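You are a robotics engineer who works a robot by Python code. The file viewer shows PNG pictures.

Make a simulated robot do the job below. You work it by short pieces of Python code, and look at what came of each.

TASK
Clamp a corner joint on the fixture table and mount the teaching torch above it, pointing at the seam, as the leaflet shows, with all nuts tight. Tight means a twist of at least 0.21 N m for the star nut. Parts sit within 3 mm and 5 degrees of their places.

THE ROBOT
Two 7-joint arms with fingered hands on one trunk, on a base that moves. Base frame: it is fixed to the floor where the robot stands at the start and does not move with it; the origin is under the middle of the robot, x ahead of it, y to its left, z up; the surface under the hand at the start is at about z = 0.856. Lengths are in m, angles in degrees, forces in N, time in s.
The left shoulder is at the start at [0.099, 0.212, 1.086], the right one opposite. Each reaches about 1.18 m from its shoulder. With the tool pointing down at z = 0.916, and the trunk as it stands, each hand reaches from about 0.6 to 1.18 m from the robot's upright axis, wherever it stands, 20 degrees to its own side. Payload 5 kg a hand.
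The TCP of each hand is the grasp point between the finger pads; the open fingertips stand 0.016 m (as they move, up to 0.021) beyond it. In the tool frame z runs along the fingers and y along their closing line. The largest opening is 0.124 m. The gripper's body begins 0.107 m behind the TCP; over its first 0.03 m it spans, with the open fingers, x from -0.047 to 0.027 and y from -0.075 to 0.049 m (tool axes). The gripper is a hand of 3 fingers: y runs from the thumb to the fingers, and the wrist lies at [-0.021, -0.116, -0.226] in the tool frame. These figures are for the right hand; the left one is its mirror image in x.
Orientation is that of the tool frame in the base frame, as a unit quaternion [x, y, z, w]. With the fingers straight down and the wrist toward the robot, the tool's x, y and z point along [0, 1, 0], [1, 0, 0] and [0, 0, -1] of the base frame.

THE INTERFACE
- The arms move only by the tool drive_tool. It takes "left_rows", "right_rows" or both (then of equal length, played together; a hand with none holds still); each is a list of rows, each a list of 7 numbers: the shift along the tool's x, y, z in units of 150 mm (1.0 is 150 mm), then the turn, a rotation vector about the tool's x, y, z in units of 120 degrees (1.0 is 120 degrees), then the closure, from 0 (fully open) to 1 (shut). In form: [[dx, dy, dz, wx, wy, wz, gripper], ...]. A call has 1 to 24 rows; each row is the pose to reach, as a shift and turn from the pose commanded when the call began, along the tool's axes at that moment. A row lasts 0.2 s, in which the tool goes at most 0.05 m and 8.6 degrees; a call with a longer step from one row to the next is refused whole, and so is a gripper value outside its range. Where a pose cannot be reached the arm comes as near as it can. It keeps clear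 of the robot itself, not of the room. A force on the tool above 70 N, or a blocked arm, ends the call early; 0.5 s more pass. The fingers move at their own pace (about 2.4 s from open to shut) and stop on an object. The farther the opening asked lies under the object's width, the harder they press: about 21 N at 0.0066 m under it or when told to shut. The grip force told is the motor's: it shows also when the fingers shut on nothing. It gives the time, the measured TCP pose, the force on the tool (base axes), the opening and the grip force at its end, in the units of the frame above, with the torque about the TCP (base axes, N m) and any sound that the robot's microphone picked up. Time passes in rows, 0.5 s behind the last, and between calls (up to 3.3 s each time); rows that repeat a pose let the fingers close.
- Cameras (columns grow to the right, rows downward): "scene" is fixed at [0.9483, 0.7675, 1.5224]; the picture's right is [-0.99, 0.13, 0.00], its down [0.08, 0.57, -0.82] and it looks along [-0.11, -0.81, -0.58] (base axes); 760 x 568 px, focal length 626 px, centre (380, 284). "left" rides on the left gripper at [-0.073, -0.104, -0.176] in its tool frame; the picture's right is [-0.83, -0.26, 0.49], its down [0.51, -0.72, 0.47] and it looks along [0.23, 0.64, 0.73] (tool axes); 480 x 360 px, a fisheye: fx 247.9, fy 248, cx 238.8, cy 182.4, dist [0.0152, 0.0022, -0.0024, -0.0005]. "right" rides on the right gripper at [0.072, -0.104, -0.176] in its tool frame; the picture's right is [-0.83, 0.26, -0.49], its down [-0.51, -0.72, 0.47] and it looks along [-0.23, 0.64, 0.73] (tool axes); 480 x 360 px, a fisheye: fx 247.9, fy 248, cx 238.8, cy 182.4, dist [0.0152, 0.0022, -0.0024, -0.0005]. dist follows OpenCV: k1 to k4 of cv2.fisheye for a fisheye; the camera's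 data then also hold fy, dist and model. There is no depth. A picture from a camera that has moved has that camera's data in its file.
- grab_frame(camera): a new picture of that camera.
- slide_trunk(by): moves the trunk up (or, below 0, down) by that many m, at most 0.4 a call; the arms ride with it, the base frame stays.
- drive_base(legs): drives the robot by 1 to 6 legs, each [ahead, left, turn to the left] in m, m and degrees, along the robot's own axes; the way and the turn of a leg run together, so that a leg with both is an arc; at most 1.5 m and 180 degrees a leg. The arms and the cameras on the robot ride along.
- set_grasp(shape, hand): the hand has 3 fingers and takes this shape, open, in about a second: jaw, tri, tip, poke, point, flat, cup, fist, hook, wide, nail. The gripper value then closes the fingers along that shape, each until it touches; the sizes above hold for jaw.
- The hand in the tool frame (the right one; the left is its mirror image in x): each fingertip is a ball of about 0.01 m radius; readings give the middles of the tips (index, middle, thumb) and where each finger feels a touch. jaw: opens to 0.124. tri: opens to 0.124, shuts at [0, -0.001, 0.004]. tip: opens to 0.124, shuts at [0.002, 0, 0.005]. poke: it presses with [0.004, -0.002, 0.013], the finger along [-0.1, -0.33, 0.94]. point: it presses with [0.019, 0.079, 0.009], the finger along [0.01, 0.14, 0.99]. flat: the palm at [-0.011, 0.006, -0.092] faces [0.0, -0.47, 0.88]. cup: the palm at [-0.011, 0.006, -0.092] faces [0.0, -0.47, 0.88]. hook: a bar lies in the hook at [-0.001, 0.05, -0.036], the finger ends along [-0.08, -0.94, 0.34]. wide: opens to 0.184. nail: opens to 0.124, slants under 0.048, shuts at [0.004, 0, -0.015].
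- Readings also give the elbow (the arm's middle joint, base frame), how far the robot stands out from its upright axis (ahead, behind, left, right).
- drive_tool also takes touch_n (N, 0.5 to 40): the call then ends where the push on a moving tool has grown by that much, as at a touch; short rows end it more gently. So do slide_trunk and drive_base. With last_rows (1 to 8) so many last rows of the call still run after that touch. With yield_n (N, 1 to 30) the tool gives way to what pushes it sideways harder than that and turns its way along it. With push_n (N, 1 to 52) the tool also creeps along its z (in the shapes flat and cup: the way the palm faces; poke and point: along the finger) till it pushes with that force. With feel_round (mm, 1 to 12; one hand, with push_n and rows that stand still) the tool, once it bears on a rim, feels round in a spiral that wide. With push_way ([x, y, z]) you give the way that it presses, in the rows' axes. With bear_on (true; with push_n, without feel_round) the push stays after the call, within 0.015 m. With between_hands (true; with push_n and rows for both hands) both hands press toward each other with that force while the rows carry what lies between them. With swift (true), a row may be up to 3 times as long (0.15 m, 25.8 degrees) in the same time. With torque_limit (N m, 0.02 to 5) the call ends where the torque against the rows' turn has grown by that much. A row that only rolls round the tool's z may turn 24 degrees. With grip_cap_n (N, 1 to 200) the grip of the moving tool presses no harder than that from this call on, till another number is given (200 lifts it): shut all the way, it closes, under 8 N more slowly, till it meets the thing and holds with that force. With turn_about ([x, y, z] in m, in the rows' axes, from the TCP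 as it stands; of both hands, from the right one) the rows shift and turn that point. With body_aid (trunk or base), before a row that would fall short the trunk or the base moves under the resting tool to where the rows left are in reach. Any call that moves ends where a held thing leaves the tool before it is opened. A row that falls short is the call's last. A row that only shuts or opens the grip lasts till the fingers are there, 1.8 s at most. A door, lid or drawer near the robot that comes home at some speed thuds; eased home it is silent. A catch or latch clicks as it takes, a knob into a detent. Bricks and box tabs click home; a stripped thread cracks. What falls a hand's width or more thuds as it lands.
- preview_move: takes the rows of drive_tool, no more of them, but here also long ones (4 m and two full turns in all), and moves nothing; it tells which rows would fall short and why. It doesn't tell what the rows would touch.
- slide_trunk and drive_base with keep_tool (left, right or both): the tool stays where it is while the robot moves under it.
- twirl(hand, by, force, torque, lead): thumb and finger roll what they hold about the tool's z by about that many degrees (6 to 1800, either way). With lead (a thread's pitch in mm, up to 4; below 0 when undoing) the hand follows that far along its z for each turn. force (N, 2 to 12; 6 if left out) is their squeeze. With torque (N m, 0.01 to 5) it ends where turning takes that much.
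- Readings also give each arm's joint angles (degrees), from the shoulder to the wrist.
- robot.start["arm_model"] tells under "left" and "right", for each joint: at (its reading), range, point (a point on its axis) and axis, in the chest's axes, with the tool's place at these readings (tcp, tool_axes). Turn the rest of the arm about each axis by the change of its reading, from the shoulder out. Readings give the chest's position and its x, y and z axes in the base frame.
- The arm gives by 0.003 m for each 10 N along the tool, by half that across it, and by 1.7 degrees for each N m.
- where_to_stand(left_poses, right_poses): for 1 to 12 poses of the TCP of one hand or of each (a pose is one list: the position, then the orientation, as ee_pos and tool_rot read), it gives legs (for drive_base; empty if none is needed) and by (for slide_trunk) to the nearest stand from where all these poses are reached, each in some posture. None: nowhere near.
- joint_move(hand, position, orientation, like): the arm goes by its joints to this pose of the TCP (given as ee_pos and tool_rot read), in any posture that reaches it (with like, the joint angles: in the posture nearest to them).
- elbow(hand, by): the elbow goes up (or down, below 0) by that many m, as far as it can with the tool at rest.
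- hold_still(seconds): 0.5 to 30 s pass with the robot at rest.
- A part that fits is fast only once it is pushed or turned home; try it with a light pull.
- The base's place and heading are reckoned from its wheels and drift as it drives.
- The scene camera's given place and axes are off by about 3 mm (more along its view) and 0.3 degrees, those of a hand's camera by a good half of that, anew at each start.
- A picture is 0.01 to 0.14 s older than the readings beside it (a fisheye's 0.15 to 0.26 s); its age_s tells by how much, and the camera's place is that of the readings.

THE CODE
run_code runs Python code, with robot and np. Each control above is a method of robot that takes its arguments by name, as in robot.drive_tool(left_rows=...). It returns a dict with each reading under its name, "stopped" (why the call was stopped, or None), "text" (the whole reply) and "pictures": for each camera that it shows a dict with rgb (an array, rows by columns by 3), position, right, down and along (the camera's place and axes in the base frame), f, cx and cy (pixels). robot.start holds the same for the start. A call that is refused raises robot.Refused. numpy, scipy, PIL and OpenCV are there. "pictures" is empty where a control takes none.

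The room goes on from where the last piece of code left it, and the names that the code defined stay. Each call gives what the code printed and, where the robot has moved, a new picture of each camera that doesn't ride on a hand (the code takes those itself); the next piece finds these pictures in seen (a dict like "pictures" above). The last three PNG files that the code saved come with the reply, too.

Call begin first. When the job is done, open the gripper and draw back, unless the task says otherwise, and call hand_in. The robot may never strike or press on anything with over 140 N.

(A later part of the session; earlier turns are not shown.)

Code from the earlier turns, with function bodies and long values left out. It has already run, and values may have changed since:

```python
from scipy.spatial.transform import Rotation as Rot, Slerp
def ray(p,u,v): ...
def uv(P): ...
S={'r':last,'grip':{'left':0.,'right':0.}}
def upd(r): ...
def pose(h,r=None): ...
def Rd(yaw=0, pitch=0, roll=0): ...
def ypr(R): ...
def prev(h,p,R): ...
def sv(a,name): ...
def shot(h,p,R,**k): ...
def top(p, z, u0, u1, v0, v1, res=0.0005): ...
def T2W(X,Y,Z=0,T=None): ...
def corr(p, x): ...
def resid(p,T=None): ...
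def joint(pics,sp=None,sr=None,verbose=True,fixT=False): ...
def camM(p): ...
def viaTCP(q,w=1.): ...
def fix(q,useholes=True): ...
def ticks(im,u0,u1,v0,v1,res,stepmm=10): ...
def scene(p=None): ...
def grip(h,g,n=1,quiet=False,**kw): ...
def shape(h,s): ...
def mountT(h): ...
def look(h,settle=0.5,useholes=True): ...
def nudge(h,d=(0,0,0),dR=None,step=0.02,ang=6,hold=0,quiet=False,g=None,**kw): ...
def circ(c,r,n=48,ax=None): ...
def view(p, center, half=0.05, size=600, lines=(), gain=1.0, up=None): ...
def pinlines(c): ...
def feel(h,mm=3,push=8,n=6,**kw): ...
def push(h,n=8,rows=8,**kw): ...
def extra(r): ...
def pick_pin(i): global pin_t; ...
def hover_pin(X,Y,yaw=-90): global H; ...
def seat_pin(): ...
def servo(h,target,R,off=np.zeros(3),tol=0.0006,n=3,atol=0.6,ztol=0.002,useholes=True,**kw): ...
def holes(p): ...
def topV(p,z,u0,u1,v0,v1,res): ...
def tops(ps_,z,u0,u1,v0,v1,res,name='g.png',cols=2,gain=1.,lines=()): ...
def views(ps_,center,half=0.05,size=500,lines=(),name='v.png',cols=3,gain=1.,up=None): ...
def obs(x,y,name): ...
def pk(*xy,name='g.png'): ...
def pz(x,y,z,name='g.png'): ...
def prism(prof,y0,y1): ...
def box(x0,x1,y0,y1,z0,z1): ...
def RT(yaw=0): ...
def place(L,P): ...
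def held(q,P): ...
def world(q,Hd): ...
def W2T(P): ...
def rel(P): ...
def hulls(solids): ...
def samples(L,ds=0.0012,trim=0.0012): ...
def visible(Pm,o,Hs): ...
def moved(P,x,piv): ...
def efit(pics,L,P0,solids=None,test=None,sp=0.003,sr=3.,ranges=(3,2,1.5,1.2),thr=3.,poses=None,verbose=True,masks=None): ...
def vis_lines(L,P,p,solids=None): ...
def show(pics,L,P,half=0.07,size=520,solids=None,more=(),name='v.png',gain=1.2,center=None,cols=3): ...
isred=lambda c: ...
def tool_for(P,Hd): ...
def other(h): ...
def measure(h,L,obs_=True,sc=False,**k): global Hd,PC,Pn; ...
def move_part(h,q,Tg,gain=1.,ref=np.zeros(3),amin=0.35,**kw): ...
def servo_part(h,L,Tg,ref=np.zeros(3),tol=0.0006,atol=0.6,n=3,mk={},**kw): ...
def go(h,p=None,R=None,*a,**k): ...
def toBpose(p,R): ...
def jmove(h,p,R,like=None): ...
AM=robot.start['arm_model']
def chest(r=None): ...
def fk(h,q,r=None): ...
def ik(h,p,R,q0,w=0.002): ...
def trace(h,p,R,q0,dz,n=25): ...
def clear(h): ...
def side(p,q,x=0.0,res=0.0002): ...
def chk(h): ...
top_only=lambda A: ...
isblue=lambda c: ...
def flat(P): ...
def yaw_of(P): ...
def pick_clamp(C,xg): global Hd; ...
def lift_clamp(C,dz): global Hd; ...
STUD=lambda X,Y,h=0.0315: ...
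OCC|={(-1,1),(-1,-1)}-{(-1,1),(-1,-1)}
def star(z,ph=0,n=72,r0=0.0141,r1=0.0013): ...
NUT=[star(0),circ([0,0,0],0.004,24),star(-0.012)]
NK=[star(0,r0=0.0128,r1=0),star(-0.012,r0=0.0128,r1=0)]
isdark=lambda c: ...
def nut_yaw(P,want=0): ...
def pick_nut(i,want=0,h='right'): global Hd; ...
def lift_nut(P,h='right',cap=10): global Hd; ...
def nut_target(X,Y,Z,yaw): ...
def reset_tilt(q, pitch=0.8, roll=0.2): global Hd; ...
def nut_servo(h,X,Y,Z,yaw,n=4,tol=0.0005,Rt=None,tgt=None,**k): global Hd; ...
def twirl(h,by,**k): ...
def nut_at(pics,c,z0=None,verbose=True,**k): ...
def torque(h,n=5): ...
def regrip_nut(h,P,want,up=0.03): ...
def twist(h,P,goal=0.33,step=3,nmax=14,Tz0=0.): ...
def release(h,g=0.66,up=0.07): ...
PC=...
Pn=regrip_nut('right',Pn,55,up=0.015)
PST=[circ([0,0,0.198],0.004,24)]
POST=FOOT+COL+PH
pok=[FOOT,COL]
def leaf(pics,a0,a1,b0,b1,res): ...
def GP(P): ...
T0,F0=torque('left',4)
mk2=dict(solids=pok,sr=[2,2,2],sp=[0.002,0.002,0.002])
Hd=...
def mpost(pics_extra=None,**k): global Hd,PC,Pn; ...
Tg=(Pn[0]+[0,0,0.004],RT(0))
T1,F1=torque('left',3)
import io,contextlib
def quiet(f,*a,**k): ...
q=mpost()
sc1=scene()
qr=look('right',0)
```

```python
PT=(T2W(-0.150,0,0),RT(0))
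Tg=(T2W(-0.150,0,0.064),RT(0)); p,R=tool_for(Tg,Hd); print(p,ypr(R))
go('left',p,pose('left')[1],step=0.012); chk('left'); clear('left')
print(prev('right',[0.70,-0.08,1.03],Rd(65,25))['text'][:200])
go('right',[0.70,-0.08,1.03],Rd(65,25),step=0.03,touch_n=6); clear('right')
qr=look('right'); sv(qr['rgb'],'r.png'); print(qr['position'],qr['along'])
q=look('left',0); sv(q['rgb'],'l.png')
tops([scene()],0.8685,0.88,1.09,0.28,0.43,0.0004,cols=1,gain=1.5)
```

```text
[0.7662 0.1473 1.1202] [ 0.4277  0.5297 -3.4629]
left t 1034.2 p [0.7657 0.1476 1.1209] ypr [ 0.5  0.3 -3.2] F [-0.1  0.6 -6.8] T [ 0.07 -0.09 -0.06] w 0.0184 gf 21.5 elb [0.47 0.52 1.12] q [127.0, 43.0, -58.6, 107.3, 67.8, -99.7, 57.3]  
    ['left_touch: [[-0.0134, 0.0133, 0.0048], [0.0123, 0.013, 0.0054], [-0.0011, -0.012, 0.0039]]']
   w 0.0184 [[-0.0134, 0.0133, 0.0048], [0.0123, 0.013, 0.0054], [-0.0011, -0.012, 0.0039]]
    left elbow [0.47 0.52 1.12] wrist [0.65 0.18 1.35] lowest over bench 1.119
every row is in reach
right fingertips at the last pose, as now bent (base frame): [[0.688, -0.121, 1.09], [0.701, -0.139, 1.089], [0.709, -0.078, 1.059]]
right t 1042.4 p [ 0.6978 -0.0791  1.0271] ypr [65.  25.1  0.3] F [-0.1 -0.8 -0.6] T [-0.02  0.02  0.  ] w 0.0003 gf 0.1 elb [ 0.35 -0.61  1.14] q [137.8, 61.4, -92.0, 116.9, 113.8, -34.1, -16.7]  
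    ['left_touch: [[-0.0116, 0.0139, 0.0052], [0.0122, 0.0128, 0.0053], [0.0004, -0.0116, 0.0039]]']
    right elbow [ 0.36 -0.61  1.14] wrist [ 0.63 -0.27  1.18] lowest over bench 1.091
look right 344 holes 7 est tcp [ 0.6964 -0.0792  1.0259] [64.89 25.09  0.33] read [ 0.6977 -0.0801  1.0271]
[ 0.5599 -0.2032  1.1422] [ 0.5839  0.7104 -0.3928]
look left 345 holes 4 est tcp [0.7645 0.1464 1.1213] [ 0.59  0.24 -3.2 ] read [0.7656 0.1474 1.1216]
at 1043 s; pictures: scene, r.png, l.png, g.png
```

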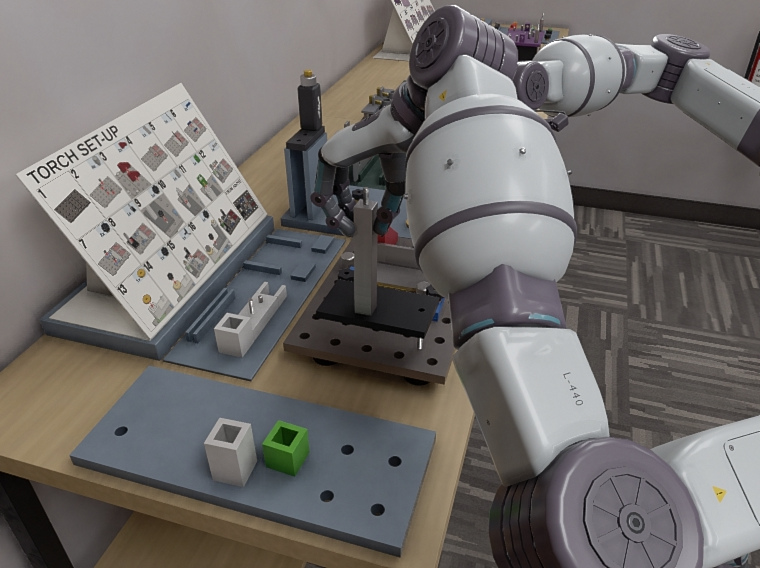

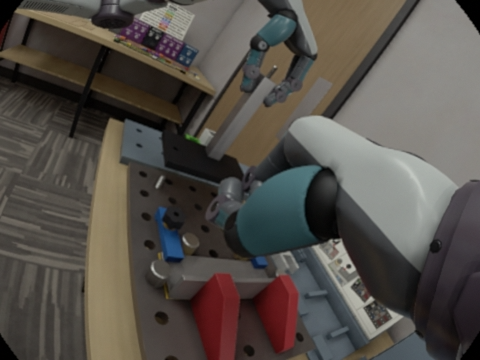

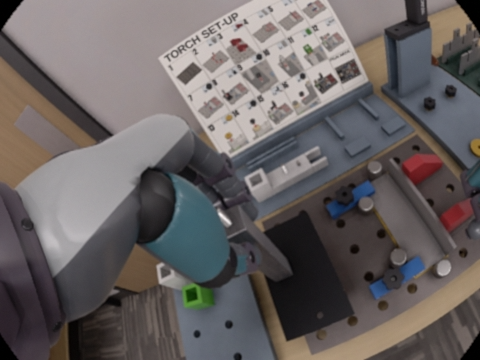

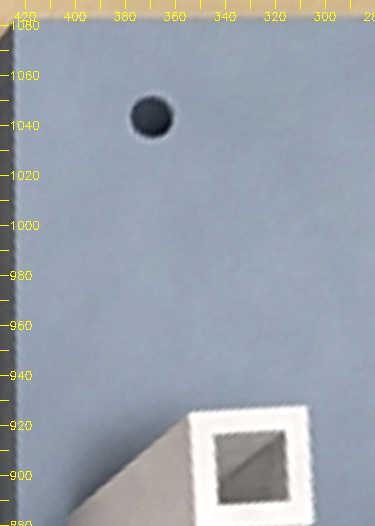

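```python
go('right',[0.745,-0.05,1.025],Rd(42,25),step=0.02,touch_n=5); clear('right')
PPEG=[circ([0,0.05,-0.014],0.0078,24),circ([0,0.05,0],0.0078,24)]
both=lambda:[look('right',0),scene()]
upd(robot.hold_still(seconds=1.5))
q=mpost(both)
show(PC,POST+PPEG,Pn,half=0.11,size=600,solids=pok,gain=1.6,more=[STUD(-.125,-.075)],center=T2W(-.135,-.01,0.07))
```

```text
right t 1045.7 p [ 0.7477 -0.0488  1.0258] ypr [41.8 24.9  0. ] F [-0.1  0.5 -0.2] T [ 0.03 -0.01 -0.03] w 0.0003 gf 0.1 elb [ 0.39 -0.58  1.18] q [143.2, 55.0, -98.5, 120.5, 65.2, -35.5, 42.0]  
    ['left_touch: [[-0.012, 0.0128, 0.0044], [0.0122, 0.0132, 0.0054], [-0.0003, -0.0124, 0.0031]]']
    right elbow [ 0.39 -0.58  1.18] wrist [ 0.61 -0.2   1.18] lowest over bench 1.101
look left 346 holes 2 est tcp [0.7652 0.1469 1.1217] [ 0.48  0.28 -3.19] read [0.7657 0.1475 1.1216]
look right 347 holes 7 est tcp [ 0.7464 -0.0485  1.0257] [41.88 25.05  0.07] read [ 0.7475 -0.0488  1.0256]
efit n [853, 1036, 1028] shift mm [-0.8  5.6 -0.8] rot [3.6 0.4 0.3] sd [0.04 0.04 0.05] [0.04 0.03 0.06]
   in table frame mm [-158.7   -2.8   65.4] xyz deg [-0.57  3.83  0.35]
  Hd [ 0.017  -0.0035  0.1515] [179.17  -7.02 179.73]
at 1048 s; pictures: scene, v.png
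```

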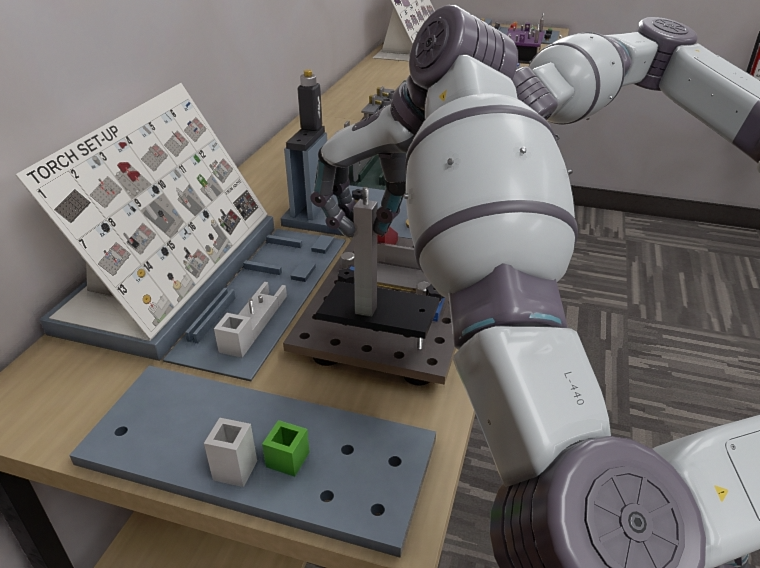

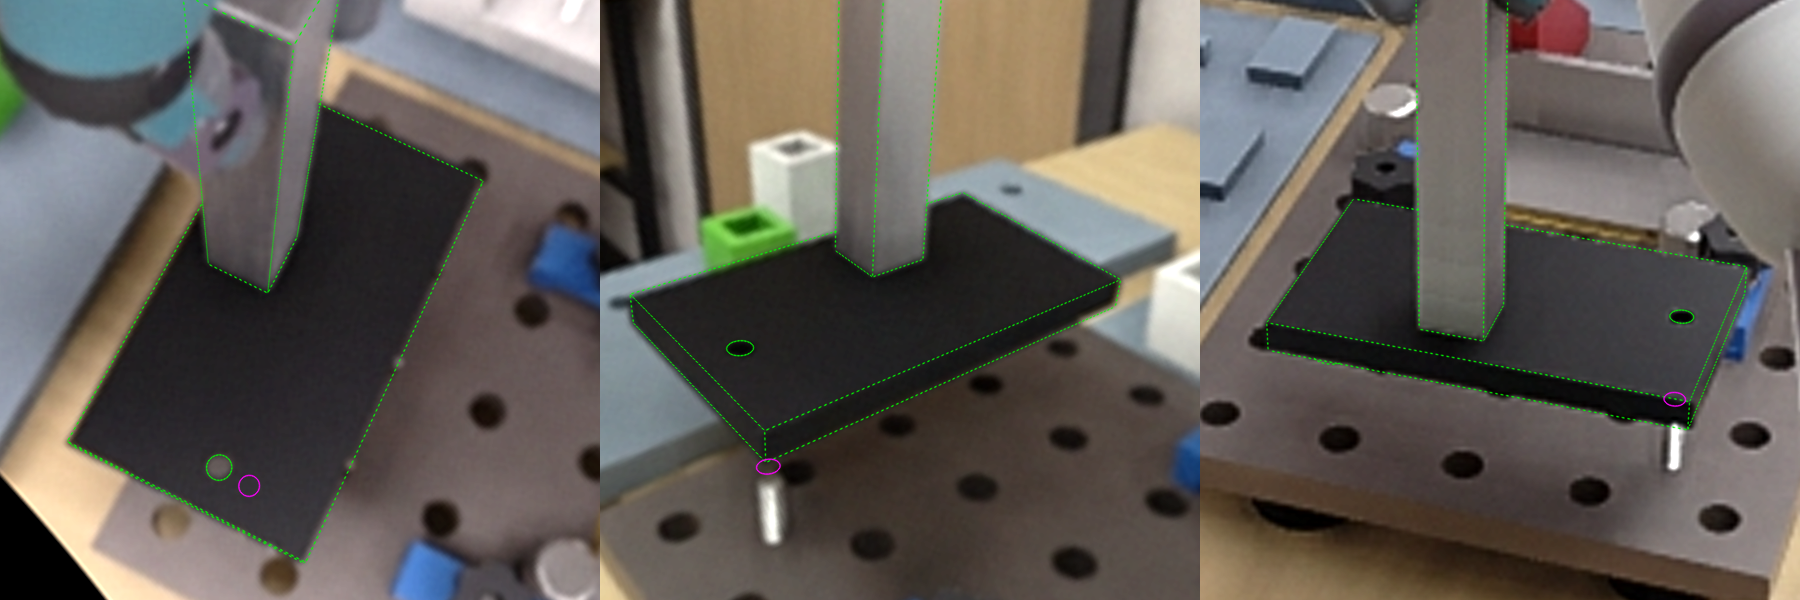

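```python
o,d=ray(*obs(768,481,'v.png')); A=T2W(-.125,-.075,0); t=((A-o)[:2]@d[:2])/(d[:2]@d[:2]); print('stud top',W2T(o+d*t))
OCC|={(-3,-1),(-3,0),(-3,1),(-2,-1),(-2,0),(-2,1)}
def feats(P):
    a=W2T(P[0]+P[1].apply([.025,-.075,0])); b=W2T(P[0]+P[1].apply([0,.05,-.014]))
    print('   hole err/Z',((a-[-.125,-.075,0])*1e3).round(1),'peg err/Z',((b-[-.15,.05,0])*1e3).round(1)); return a,b
ref=np.array([.0125,-.0125,0])
Tg=(T2W(-0.150,0,0.036),RT(0)*Rot.from_euler('y',-0.5,degrees=True))
move_part('left',q,Tg,ref=ref,step=0.004,ang=0.8,touch_n=3); chk('left')
upd(robot.hold_still(seconds=1.0))
q=mpost(both); feats(Pn)
show(PC,POST+PPEG,Pn,half=0.11,size=600,solids=pok,gain=1.6,more=[STUD(-.125,-.075,0.027)],center=T2W(-.135,-.01,0.05))
```

```text
stud top [-0.1252 -0.0753  0.025 ]
   w 0.018 [[-0.0115, 0.0127, 0.0046], [0.0125, 0.0128, 0.0051], [-0.0001, -0.0126, 0.0041]]
look left 348 holes 1 est tcp [0.7649 0.1501 1.0914] [ 0.51  0.93 -7.4 ] read [0.7636 0.1498 1.0918]
look right 349 holes 5 est tcp [ 0.7462 -0.0485  1.0258] [41.84 25.02  0.06] read [ 0.7474 -0.0487  1.0256]
efit n [768, 1028, 1021] shift mm [ 1.   3.2 -0.3] rot [1.4 0.  0.1] sd [0.05 0.04 0.05] [0.04 0.03 0.06]
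   in table frame mm [-155.    -0.4   35. ] xyz deg [0.05 1.07 0.44]
  Hd [ 0.0213 -0.0024  0.151 ] [179.17  -8.47 179.65]
   hole err/Z [-4.5 -0.2 34.4] peg err/Z [-5.7 -0.4 21. ]
at 1051 s; pictures: scene, v.png
```

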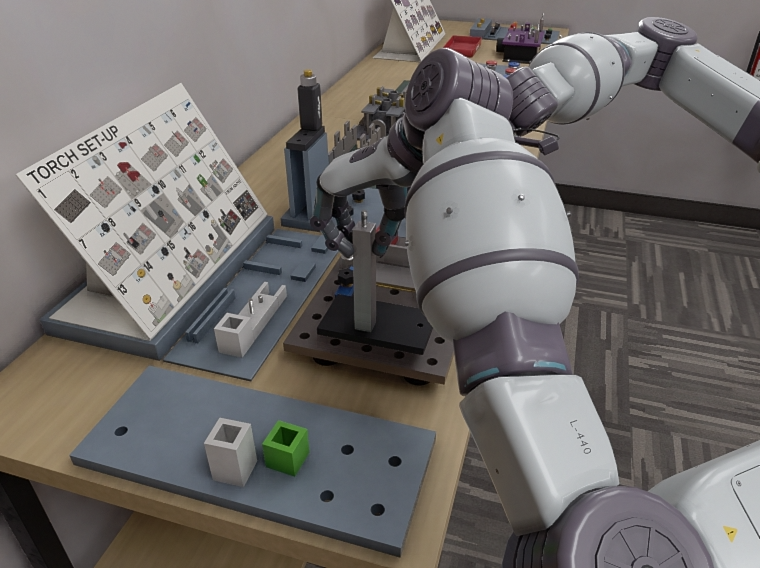

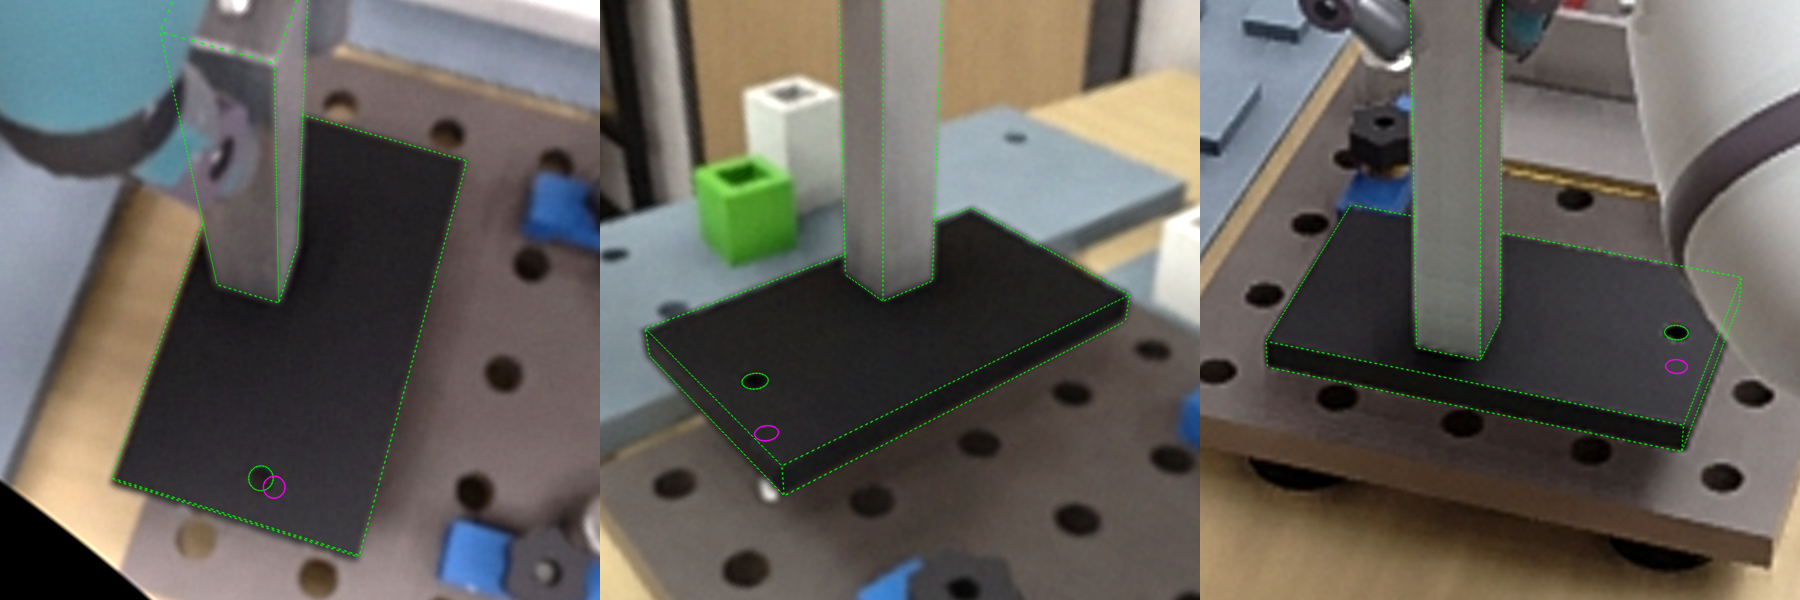

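```python
def tvec(x,y,z): return RT().apply([x,y,z])
for i in range(3):
    a,b=feats(Pn); e=np.array([-.125,-.075,0.0295])-a
    if np.linalg.norm(e[:2])<0.0006 and abs(e[2])<0.002: break
    e=np.where(abs(e)<0.003,0.75*e,e)
    nudge('left',tvec(*e),step=0.003,touch_n=2.5,quiet=True); upd(robot.hold_still(seconds=0.5))
    q=mpost(both)
a,b=feats(Pn); chk('left')
```

```text
hole err/Z [-4.5 -0.2 34.4] peg err/Z [-5.7 -0.4 21. ]
look left 350 holes 2 est tcp [0.7664 0.1465 1.0868] [ 0.48  0.92 -7.39] read [0.7665 0.146  1.0868]
look right 351 holes 4 est tcp [ 0.7466 -0.0482  1.0254] [41.86 24.98  0.13] read [ 0.7475 -0.0488  1.0256]
efit n [782, 1023, 1039] shift mm [-0.6 -0.6  0.3] rot [-0.2 -0.2 -0.7] sd [0.05 0.04 0.06] [0.04 0.03 0.06]
   in table frame mm [-150.7    0.8   30.7] xyz deg [ 0.29  0.91 -0.27]
  Hd [ 0.0205 -0.0027  0.1508] [ 179.32   -8.29 -179.65]
   hole err/Z [-1.   0.7 29.9] peg err/Z [-0.6  0.9 16.9]
look left 352 holes 3 est tcp [0.7649 0.1452 1.0869] [ 0.48  0.97 -7.37] read [0.7647 0.1458 1.0866]
look right 353 holes 4 est tcp [ 0.7466 -0.0484  1.0255] [41.88 24.98  0.12] read [ 0.7474 -0.0487  1.0256]
efit n [767, 1022, 1037] shift mm [ 0.5  0.1 -0.7] rot [-0.1 -0.  -0.5] sd [0.05 0.04 0.05] [0.04 0.03 0.06]
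   in table frame mm [-149.4    0.    29.9] xyz deg [ 0.38  0.81 -0.73]
  Hd [ 0.0206 -0.0022  0.1516] [ 179.31   -8.17 -179.19]
   hole err/Z [-0.4 -0.3 29.1] peg err/Z [ 1.   0.1 16.3]
   hole err/Z [-0.4 -0.3 29.1] peg err/Z [ 1.   0.1 16.3]
   w 0.018 [[-0.0132, 0.0132, 0.0045], [0.0121, 0.0122, 0.0049], [0.0001, -0.0118, 0.0035]]
at 1055 s; pictures: scene
```

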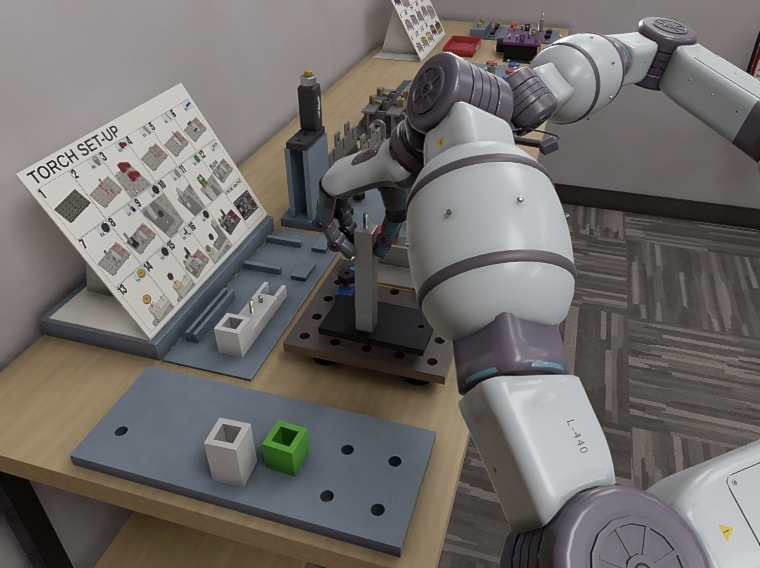

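```python
nudge('left',[0,0,-0.011],step=0.001,touch_n=2.0); 
q=mpost(both); a,b=feats(Pn); chk('left')
T1,F1=torque('left',3); print('T',T1-T0,'F',F1-F0)
show(PC,POST+PPEG,Pn,half=0.11,size=600,solids=pok,gain=1.6,more=[STUD(-.125,-.075,0.0255)],center=T2W(-.135,-.01,0.04))
```

```text
left t 1056.3 p [0.766  0.1464 1.0832] ypr [ 0.5  0.9 -7.4] F [-0.5 -0.1 -8.1] T [ 0.07 -0.05  0.02] w 0.018 gf 21.2 elb [0.46 0.53 1.09] q [122.4, 45.7, -58.1, 110.5, 66.8, -94.3, 59.8] STOP: stopped in row 4 (left hand): the force on the tool changed by as much as was asked; the commanded pose now lies on the row's line, as far along as the tool got
    ['left_touch: [[-0.0136, 0.013, 0.0049], [0.0124, 0.0122, 0.0047], [0.0001, -0.0118, 0.0041]]']
look left 354 holes 1 est tcp [0.7663 0.1458 1.0829] [ 0.52  0.92 -7.41] read [0.766  0.1464 1.0833]
look right 355 holes 4 est tcp [ 0.7466 -0.0483  1.0255] [41.9  24.98  0.13] read [ 0.7475 -0.0488  1.0256]
efit n [810, 996, 1028] shift mm [-1.4 -0.3  0.2] rot [0.1 0.1 0.2] sd [0.04 0.04 0.06] [0.04 0.03 0.06]
   in table frame mm [-149.7   -0.2   26.2] xyz deg [ 0.26  0.87 -0.52]
  Hd [ 0.0204 -0.0037  0.1514] [ 179.26   -8.27 -179.37]
   hole err/Z [-0.3 -0.5 25.4] peg err/Z [ 0.6 -0.2 12.4]
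   w 0.018 [[-0.0134, 0.0129, 0.0052], [0.0116, 0.0124, 0.0051], [-0.0008, -0.0115, 0.0036]]
T [ 0.0779 -0.0458  0.0242] F [ 0.0443 -0.8143 -7.6167]
at 1058 s; pictures: scene, v.png
```

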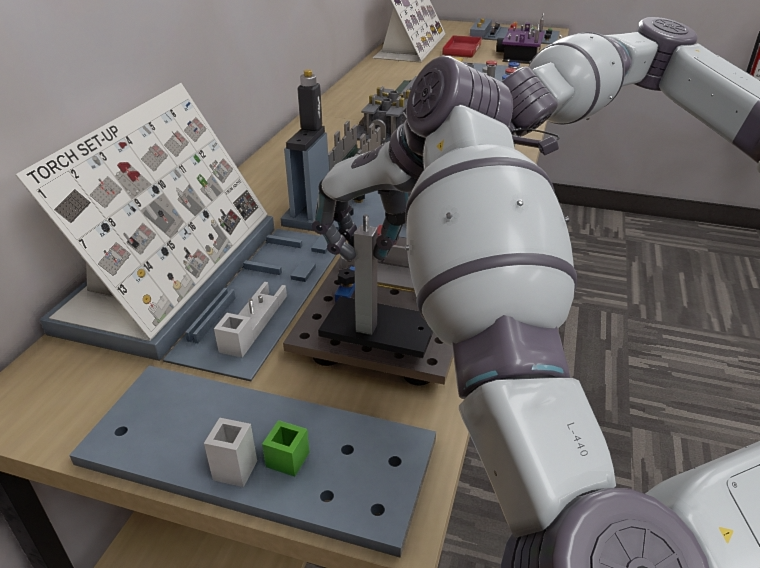

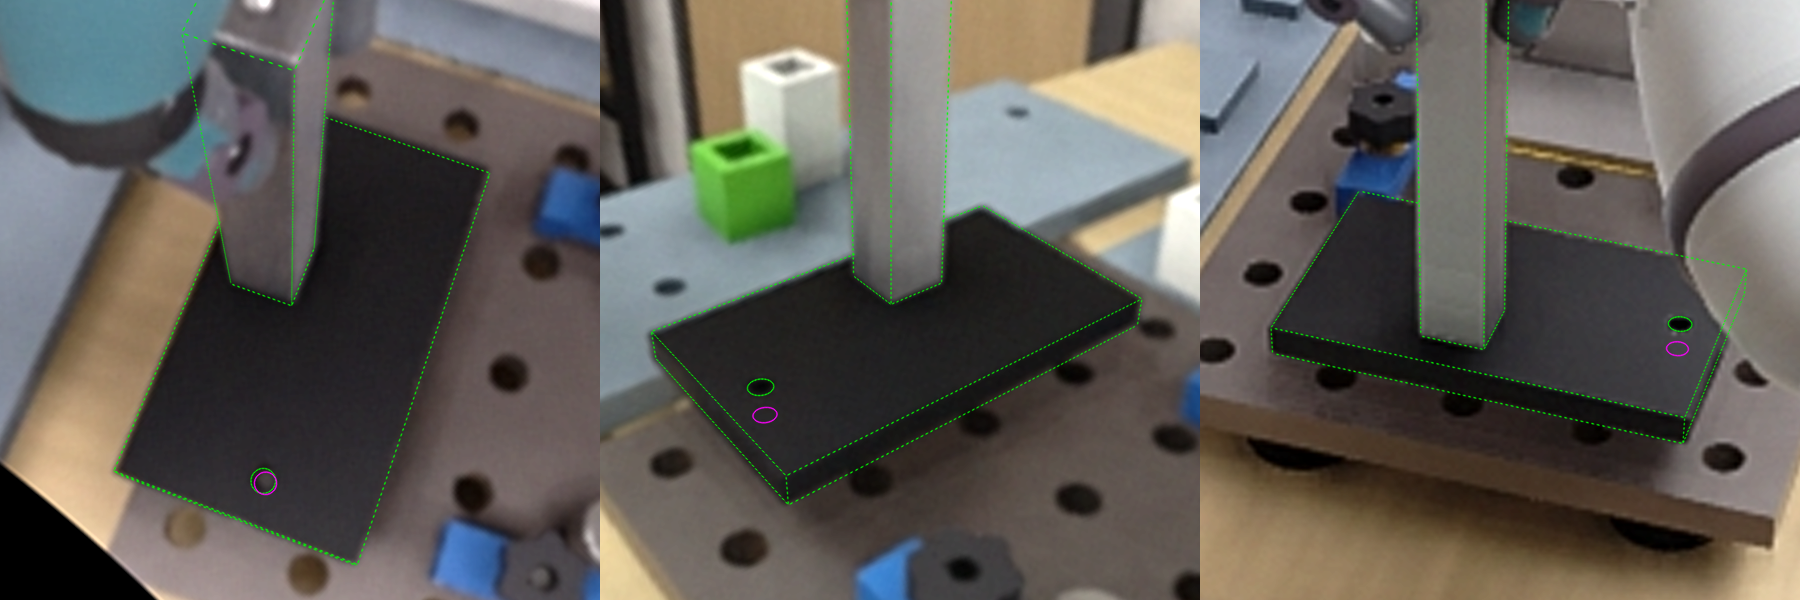

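```python
nudge('left',[0,0,-0.008],step=0.001,touch_n=3.0); 
q=mpost(both); a,b=feats(Pn); chk('left')
T1,F1=torque('left',3); print('T',T1-T0,'F',F1-F0)
```

```text
left t 1060.7 p [0.7667 0.1449 1.0766] ypr [ 0.5  0.9 -7.4] F [ 0.5  0.3 -7.3] T [ 0.06 -0.08  0.  ] w 0.018 gf 21.3 elb [0.46 0.54 1.08] q [121.8, 45.9, -58.2, 110.8, 66.3, -93.8, 60.0]  
    ['left_touch: [[-0.012, 0.0125, 0.0054], [0.0117, 0.0125, 0.0054], [0.0001, -0.0126, 0.0044]]']
look left 356 holes 1 est tcp [0.7661 0.1454 1.0763] [ 0.38  1.02 -7.42] read [0.7666 0.145  1.0765]
look right 357 holes 2 est tcp [ 0.7478 -0.0489  1.0258] [41.88 24.97  0.02] read [ 0.7475 -0.0488  1.0256]
efit n [809, 942, 1035] shift mm [ 0.9  0.2 -1. ] rot [ 0.2 -0.1  0.2] sd [0.05 0.04 0.06] [0.04 0.04 0.07]
   in table frame mm [-149.6    0.8   18.7] xyz deg [ 0.5   1.06 -0.4 ]
  Hd [ 0.0208 -0.0027  0.1522] [ 179.43   -8.47 -179.62]
   hole err/Z [-0.1  0.7 17.6] peg err/Z [0.5 0.9 5.1]
   w 0.018 [[-0.0129, 0.0126, 0.0055], [0.0117, 0.0131, 0.0049], [0.0, -0.0119, 0.0039]]
T [ 0.0975 -0.0405  0.0342] F [-0.0501 -0.0506 -7.0833]
at 1063 s; pictures: scene
```

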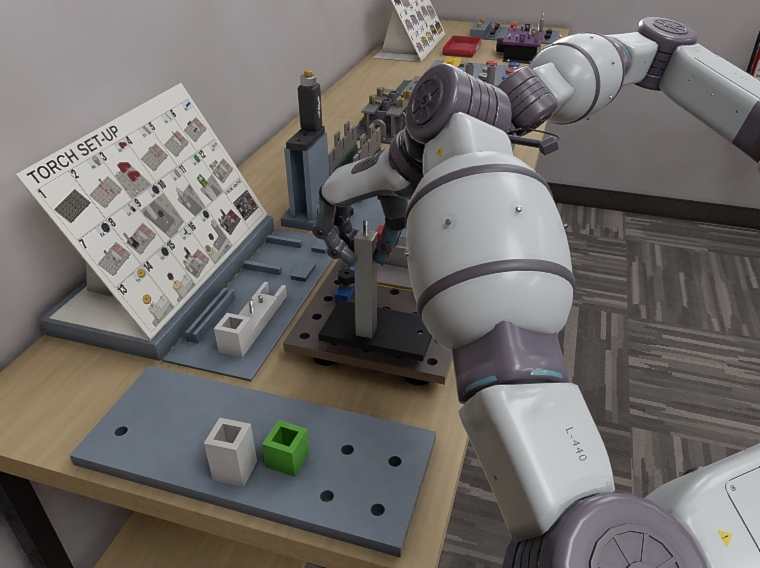

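```python
nudge('left',tvec(0,-0.0005,-0.012),step=0.001,touch_n=3.5); 
q=mpost(both); a,b=feats(Pn); chk('left')
T1,F1=torque('left',3); print('T',T1-T0,'F',F1-F0)
```

```text
left t 1065.2 p [0.7637 0.1455 1.0696] ypr [ 0.4  0.9 -7.4] F [ 0.8  0.  -6.9] T [ 0.11 -0.04 -0.02] w 0.0181 gf 20.6 elb [0.45 0.54 1.08] q [121.2, 46.1, -58.2, 111.3, 66.0, -93.6, 60.2] STOP: stopped in row 10 (left hand): the force on the tool changed by as much as was asked; the commanded pose now lies on the row's line, as far along as the tool got
    ['left_touch: [[-0.0134, 0.0128, 0.005], [0.0114, 0.0133, 0.0048], [-0.0007, -0.0118, 0.0041]]']
look left 358 holes 3 est tcp [0.7644 0.1448 1.0689] [ 0.53  1.03 -7.39] read [0.7637 0.1455 1.0697]
look right 359 holes 2 est tcp [ 0.7478 -0.0489  1.0258] [41.88 24.97  0.02] read [ 0.7475 -0.0488  1.0257]
efit n [726, 959, 994] shift mm [0.8 0.4 1.6] rot [-0.  -0.1  0.4] sd [0.05 0.04 0.06] [0.04 0.03 0.06]
   in table frame mm [-149.5   -0.1   12.8] xyz deg [0.57 1.07 0.17]
  Hd [ 0.0211 -0.0019  0.1506] [179.54  -8.46 179.95]
   hole err/Z [ 0.7 -0.1 11.6] peg err/Z [ 0.1 -0.  -0.7]
   w 0.0181 [[-0.0135, 0.0133, 0.0046], [0.0126, 0.0127, 0.0053], [-0.0008, -0.0123, 0.0031]]
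T [ 0.0649 -0.0334  0.0242] F [-0.1997 -0.523  -7.3167]
at 1067 s; pictures: scene
```

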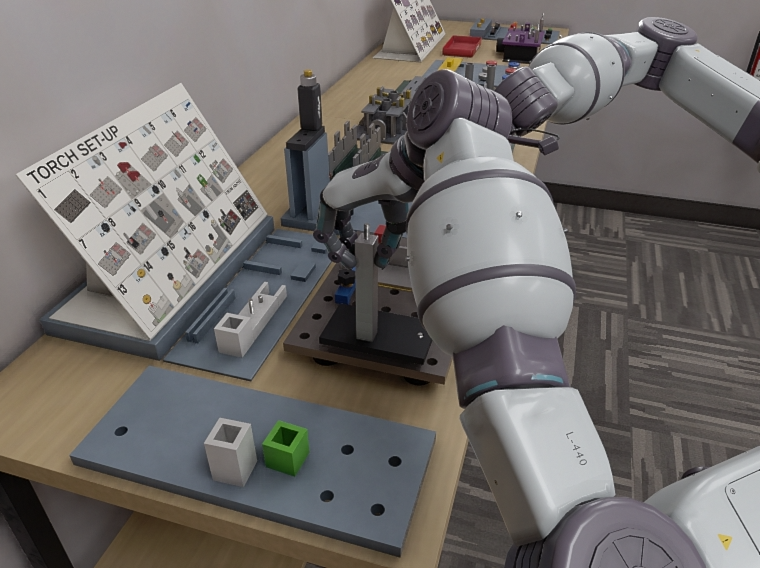

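```python
nudge('left',tvec(-0.001,0.001,-0.008),step=0.0008,touch_n=5); 
q=mpost(both); a,b=feats(Pn); chk('left')
T1,F1=torque('left',3); print('T',T1-T0,'F',F1-F0)
```

```text
left t 1069.7 p [0.7649 0.1466 1.061 ] ypr [ 0.5  1.  -7.3] F [-0.2 -0.2 -7.1] T [ 0.04 -0.06  0.01] w 0.018 gf 21.0 elb [0.45 0.54 1.08] q [120.4, 46.4, -58.3, 111.6, 65.5, -93.0, 60.2]  
    ['left_touch: [[-0.0131, 0.0129, 0.0055], [0.0116, 0.0131, 0.0049], [0.0006, -0.012, 0.0042]]']
look left 360 holes 3 est tcp [0.7652 0.1463 1.0613] [ 0.44  0.96 -7.39] read [0.7649 0.1465 1.0611]
look right 361 holes 2 est tcp [ 0.7478 -0.0489  1.0258] [41.88 24.97  0.02] read [ 0.7475 -0.0488  1.0256]
efit n [678, 1018, 990] shift mm [ 0.2 -0.9 -0.7] rot [-0.1  0.1 -0.2] sd [0.05 0.04 0.06] [0.04 0.03 0.06]
   in table frame mm [-150.     0.7    4.5] xyz deg [ 0.44  0.97 -0.1 ]
  Hd [ 0.0201 -0.0018  0.1515] [ 179.47   -8.35 -179.87]
   hole err/Z [-0.2  0.7  3.5] peg err/Z [-0.2  0.8 -9.1]
   w 0.018 [[-0.0132, 0.0131, 0.0056], [0.0117, 0.0127, 0.005], [-0.0004, -0.0125, 0.0043]]
T [ 0.0239 -0.056  -0.0258] F [-0.4699 -0.5738 -7.85  ]
at 1072 s; pictures: scene
```

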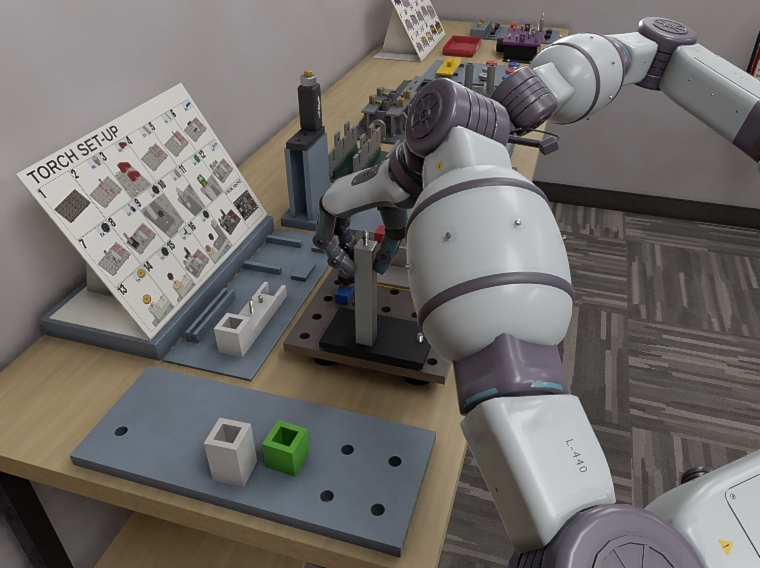

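```python
nudge('left',tvec(-0.002,0.0,-0.008),step=0.0008,touch_n=7); 
q=mpost(both); a,b=feats(Pn); chk('left')
T1,F1=torque('left',3); print('T',T1-T0,'F',F1-F0)
if abs(W2T(Pn[0])[2])<0.0018:
    grip('left',0.80,2,quiet=True); grip('left',0.55,3,quiet=True)
    nudge('left',[0,0,0.085],step=0.008,touch_n=4)
    q=look('left'); PC=[q]+both(); PO2=efit(PC,POST,PT,**mk2); rel(PO2)
    show(PC,POST+PST,PO2,half=0.13,size=600,solids=pok,gain=1.6,more=[STUD(-.125,-.075,0.0255)])
```

```text
left t 1074.5 p [0.7666 0.1482 1.0561] ypr [ 0.6  1.1 -7.7] F [ 2.5 -0.3 -5. ] T [0.   0.   0.02] w 0.0181 gf 20.9 elb [0.45 0.54 1.07] q [119.8, 46.7, -58.2, 111.9, 65.2, -92.7, 60.2] STOP: stopped in row 11 (left hand): the force on the tool changed by as much as was asked; the commanded pose now lies on the row's line, as far along as the tool got
    ['left_touch: [[-0.012, 0.0131, 0.005], [0.0115, 0.0132, 0.0047], [-0.0005, -0.0116, 0.0032]]']
look left 362 holes 4 est tcp [0.7655 0.148  1.0556] [ 0.51  0.91 -7.6 ] read [0.7666 0.1482 1.0562]
look right 363 holes 3 est tcp [ 0.7465 -0.0484  1.0256] [41.73 25.03  0.16] read [ 0.7474 -0.0487  1.0257]
efit n [745, 987, 1030] shift mm [-0.6 -0.9  1.4] rot [-0.9  0.4 -0.1] sd [0.05 0.04 0.05] [0.04 0.03 0.06]
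   in table frame mm [-149.5   -0.1   -0. ] xyz deg [ 0.   -0.15 -0.11]
  Hd [ 0.0183 -0.0026  0.1506] [ 179.07   -7.44 -179.81]
   hole err/Z [ 0.4 -0.1  0.1] peg err/Z [  0.7  -0.1 -14. ]
   w 0.0181 [[-0.0128, 0.0133, 0.0049], [0.0119, 0.0125, 0.0047], [0.0006, -0.0126, 0.0029]]
T [ 0.0209 -0.0574  0.0175] F [ 2.034   0.2843 -3.85  ]
left t 1083.4 p [0.7661 0.1475 1.1412] ypr [ 0.6  1.  -7.6] F [-0.   1.2  0.5] T [ 0.01 -0.02  0.03] w 0.0548 gf 0.0 elb [0.47 0.52 1.12] q [127.4, 43.7, -56.3, 106.5, 70.0, -98.0, 57.9]  
look left 364 holes 4 est tcp [0.7654 0.1481 1.1398] [ 0.48  0.82 -7.49] read [0.7661 0.1475 1.1409]
look right 365 holes 3 est tcp [ 0.7457 -0.0483  1.0259] [41.79 25.12  0.03] read [ 0.7463 -0.0487  1.0266]
efit n [825, 1030, 1081] shift mm [-0.1 -0.5 -0.1] rot [ 0.2 -0.1 -0.1] sd [0.05 0.04 0.05] [0.04 0.03 0.06]
   in table frame mm [-149.7   -0.    -0. ] xyz deg [ 0.09  0.22 -0.09]
at 1084 s; pictures: scene, v.png
```

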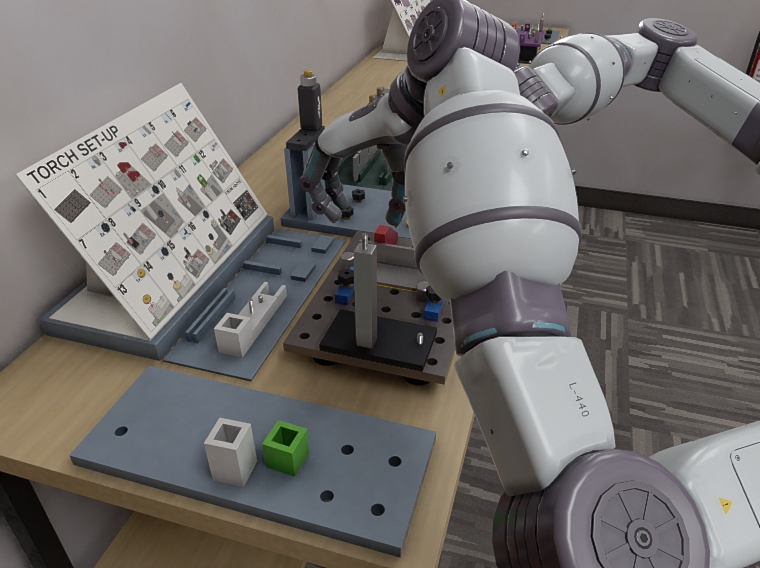

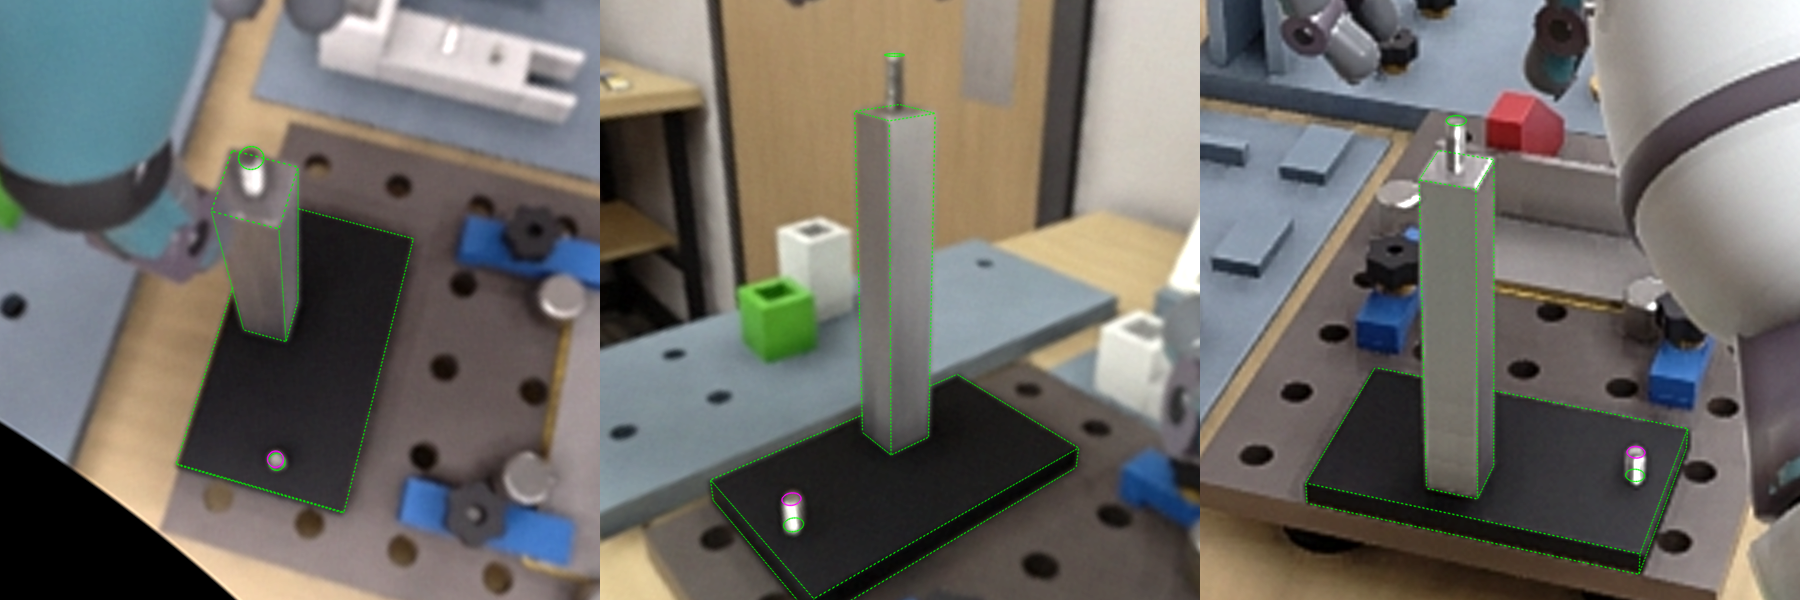

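```python
go('left',[0.765,0.30,1.14],Rd(-20,10),step=0.03,quiet=True)
shape('left','fist'); go('left',[0.745,0.29,1.03],Rd(-42,25),step=0.03,touch_n=6); clear('left')
tp=T2W(-.125,-.075,0.036)
for yaw in (80,95,110,125,140):
    qq,e=ik('right',tp,Rd(yaw,0.8),np.array(S['r']['right_joint angles'],float)); print(yaw,qq.round(0),round(e,4),fk('right',qq)[2][3].round(2))
print(AM['right']['range'])
go('right',[0.72,-0.25,1.06],Rd(10,5),step=0.035,quiet=True)
P=pick_nut(4,0)
```

```text
left t 1092.2 p [0.7435 0.2897 1.0314] ypr [-42.   25.1   0. ] F [ 0.6 -0.5  0.2] T [ 0.05 -0.01 -0.01] w 0.0001 gf 0.1 elb [0.26 0.66 1.03] q [98.2, 72.9, -43.8, 113.7, 95.2, -48.8, -5.4]  
    left elbow [0.26 0.66 1.03] wrist [0.61 0.44 1.19] lowest over bench 1.112
80 [133.  29. -89. 103. 102. -55.  -8.] 0.0 [ 0.53 -0.41  1.14]
95 [128.  27. -83.  97. 109. -63. -27.] 0.0 [ 0.54 -0.4   1.1 ]
110 [125.  24. -78.  92. 114. -73. -44.] 0.0 [ 0.55 -0.37  1.08]
125 [123.  20. -75.  86. 118. -83. -58.] 0.0 [ 0.56 -0.34  1.07]
140 [122.  16. -74.  80. 120. -93. -71.] 0.0 [ 0.57 -0.31  1.06]
[[-66.0, 170.0], [-23.0, 147.0], [-147.0, 147.0], [2.0, 144.0], [-164.0, 164.0], [-115.0, 115.0], [-172.0, 172.0]]
yaw -1.6075880823682667
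    right elbow [ 0.23 -0.67  1.11] wrist [ 0.6  -0.43  1.17] lowest over bench 1.101
look right 366 holes 2 est tcp [ 0.7204 -0.4088  0.9436] [-1.88  0.86 -0.13] read [ 0.7211 -0.4082  0.9438]
look right 367 holes 2 est tcp [ 0.7147 -0.4111  0.9122] [-1.42  0.82 -0.19] read [ 0.715  -0.4104  0.9129]
look right 368 holes 2 est tcp [ 0.7144 -0.4108  0.8913] [-1.39  0.85 -0.15] read [ 0.7144 -0.4111  0.891 ]
err [ 0.0004 -0.0004  0.0002]
nut top in tool [ 0.0006 -0.0006  0.0015]
at 1104 s; pictures: scene, v.png
```

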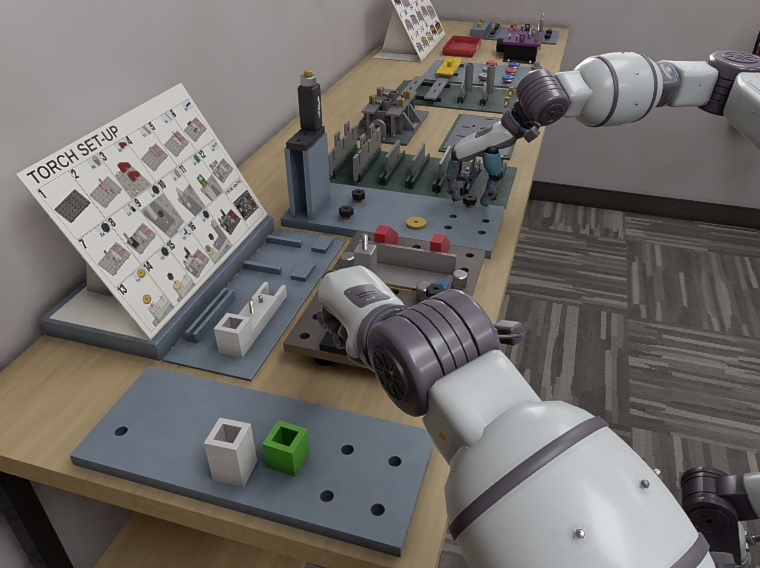

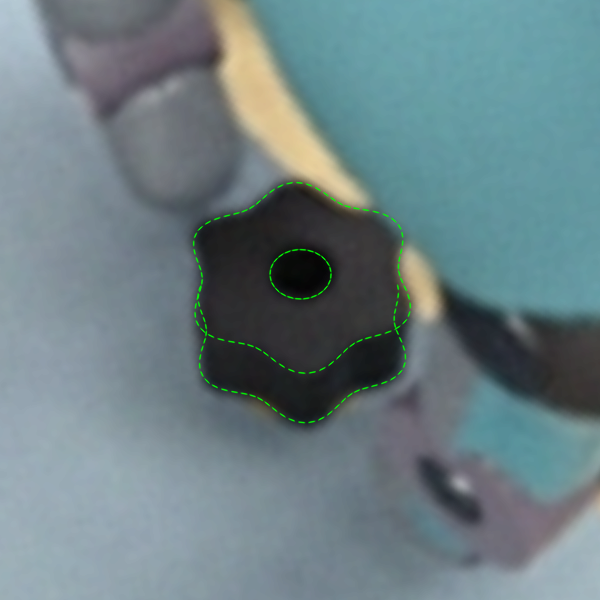

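```python
lift_nut(P)
go('right',[0.685,-0.06,1.02],Rd(108,0.8,0.2),step=0.035,touch_n=None) if False else go('right',[0.685,-0.06,1.02],Rd(108,0.8,0.2),step=0.035); clear('right'); chk('right')
tp=T2W(-.125,-.075,0.075)
go('right',tp,Rd(108,0.8,0.2),step=0.012,touch_n=4); clear('right')
q,e=nut_servo('right',-.125,-.075,0.0255+0.0245,108)
show(PC,NUT,Pn,solids=[NK],half=0.06,size=600,gain=1.8,more=[STUD(-.125,-.075,0.0255)])
sv(PC[1]['rgb'],'l.png')
```

```text
right t 1105.6 p [ 0.7144 -0.4112  0.8908] ypr [-1.4  0.8 -0.2] F [ 0.2  0.3 -0.3] T [ 0.04 -0.    0.01] w 0.0257 gf 10.2 elb [ 0.22 -0.67  1.1 ] q [134.7, 78.9, -96.2, 117.2, 66.4, -63.0, 45.7]  
   tips [[0.0017, 0.0225, 0.0046], [-0.0125, -0.0039, -0.0683], [-0.0003, -0.0247, 0.0028]] ['right_touch: [[0.0011, 0.0149, 0.0055], -, [0.0019, -0.0166, 0.0038]]']
look right 369 holes 2 est tcp [ 0.7144 -0.4109  0.8911] [-1.39  0.85 -0.15] read [ 0.7144 -0.4112  0.8908]
efit n [116] shift mm [-0.4 -0.2  0.3] rot [ 0.4 -0.5 -0.5] sd [0.3  0.21 0.45] [0.72 0.65 0.9 ]
nut top in tool [ 0.0004 -0.0009  0.0011]
   w 0.0242 [[0.0005, 0.0149, 0.0052], None, [0.0029, -0.0168, 0.0036]]
right t 1114.2 p [ 0.6822 -0.0612  1.02  ] ypr [108.    0.9   0.3] F [-0.5  0.1  0.3] T [-0.03 -0.    0.03] w 0.0242 gf 9.9 elb [ 0.47 -0.51  1.14] q [134.4, 42.3, -82.3, 97.6, 127.6, -78.4, -51.3]  
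    ['right_touch: [[0.001, 0.0148, 0.0054], -, [0.0034, -0.0165, 0.0049]]']
    right elbow [ 0.47 -0.51  1.15] wrist [ 0.74 -0.17  1.24] lowest over bench 1.095
   w 0.0242 [[0.001, 0.0148, 0.0054], None, [0.0034, -0.0165, 0.0049]]
right t 1122.8 p [0.6942 0.1225 0.9786] ypr [108.2   0.9   0.1] F [ 0.1 -0.2 -0.1] T [-0.02  0.01 -0.03] w 0.0253 gf 9.9 elb [ 0.55 -0.37  1.14] q [132.1, 24.2, -84.8, 90.9, 121.2, -69.1, -43.9]  
    ['right_touch: [[0.0005, 0.015, 0.0051], -, [0.0026, -0.0166, 0.0041]]']
    right elbow [ 0.55 -0.37  1.14] wrist [0.75 0.02 1.2 ] lowest over bench 1.051
look right 370 holes 2 est tcp [0.6937 0.1226 0.979 ] [108.13   0.94   0.03] read [0.6941 0.1225 0.9786]
look left 371 holes 5 est tcp [0.7419 0.2894 1.0321] [-41.88  25.12   0.09] read [0.7434 0.2896 1.0315]
efit n [114, 71] shift mm [-0.3  1.1 -0.9] rot [ 0.2  0.2 -1.5] sd [0.11 0.14 0.17] [0.42 0.43 0.96]
   in table frame mm [-126.4  -72.2   73. ] xyz deg [  -0.24   -0.28 -135.18]
   bottom err [ -2.8  -1.5 -23. ] 0.25
look right 372 holes 1 est tcp [0.692  0.1213 0.9551] [108.05   0.9    0.18] read [0.6921 0.1214 0.9544]
look left 373 holes 4 est tcp [0.7421 0.2893 1.0321] [-41.9   25.11   0.07] read [0.7435 0.2897 1.0315]
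efit n [106, 73] shift mm [ 0.  -0.2  0.3] rot [ 0.2  0.  -0.8] sd [0.12 0.14 0.18] [0.44 0.45 0.94]
   in table frame mm [-125.   -73.9   49.4] xyz deg [  -0.17   -0.22 -136.09]
   bottom err [-1.1 -0.   0.6] 0.11
look right 374 holes 1 est tcp [0.6911 0.1211 0.9552] [108.08   0.84   0.15] read [0.6904 0.1212 0.955 ]
look left 375 holes 3 est tcp [0.7428 0.2891 1.0316] [-41.9   25.1    0.03] read [0.7434 0.2896 1.0316]
efit n [106, 77] shift mm [-0.2  0.   0.1] rot [0.3 0.1 0.4] sd [0.11 0.15 0.2 ] [0.44 0.44 0.95]
   in table frame mm [-124.8  -74.9   49.6] xyz deg [  -0.2    -0.24 -135.69]
   bottom err [-0.1  0.2  0.4] 0.1
at 1126 s; pictures: scene, v.png, l.png
```

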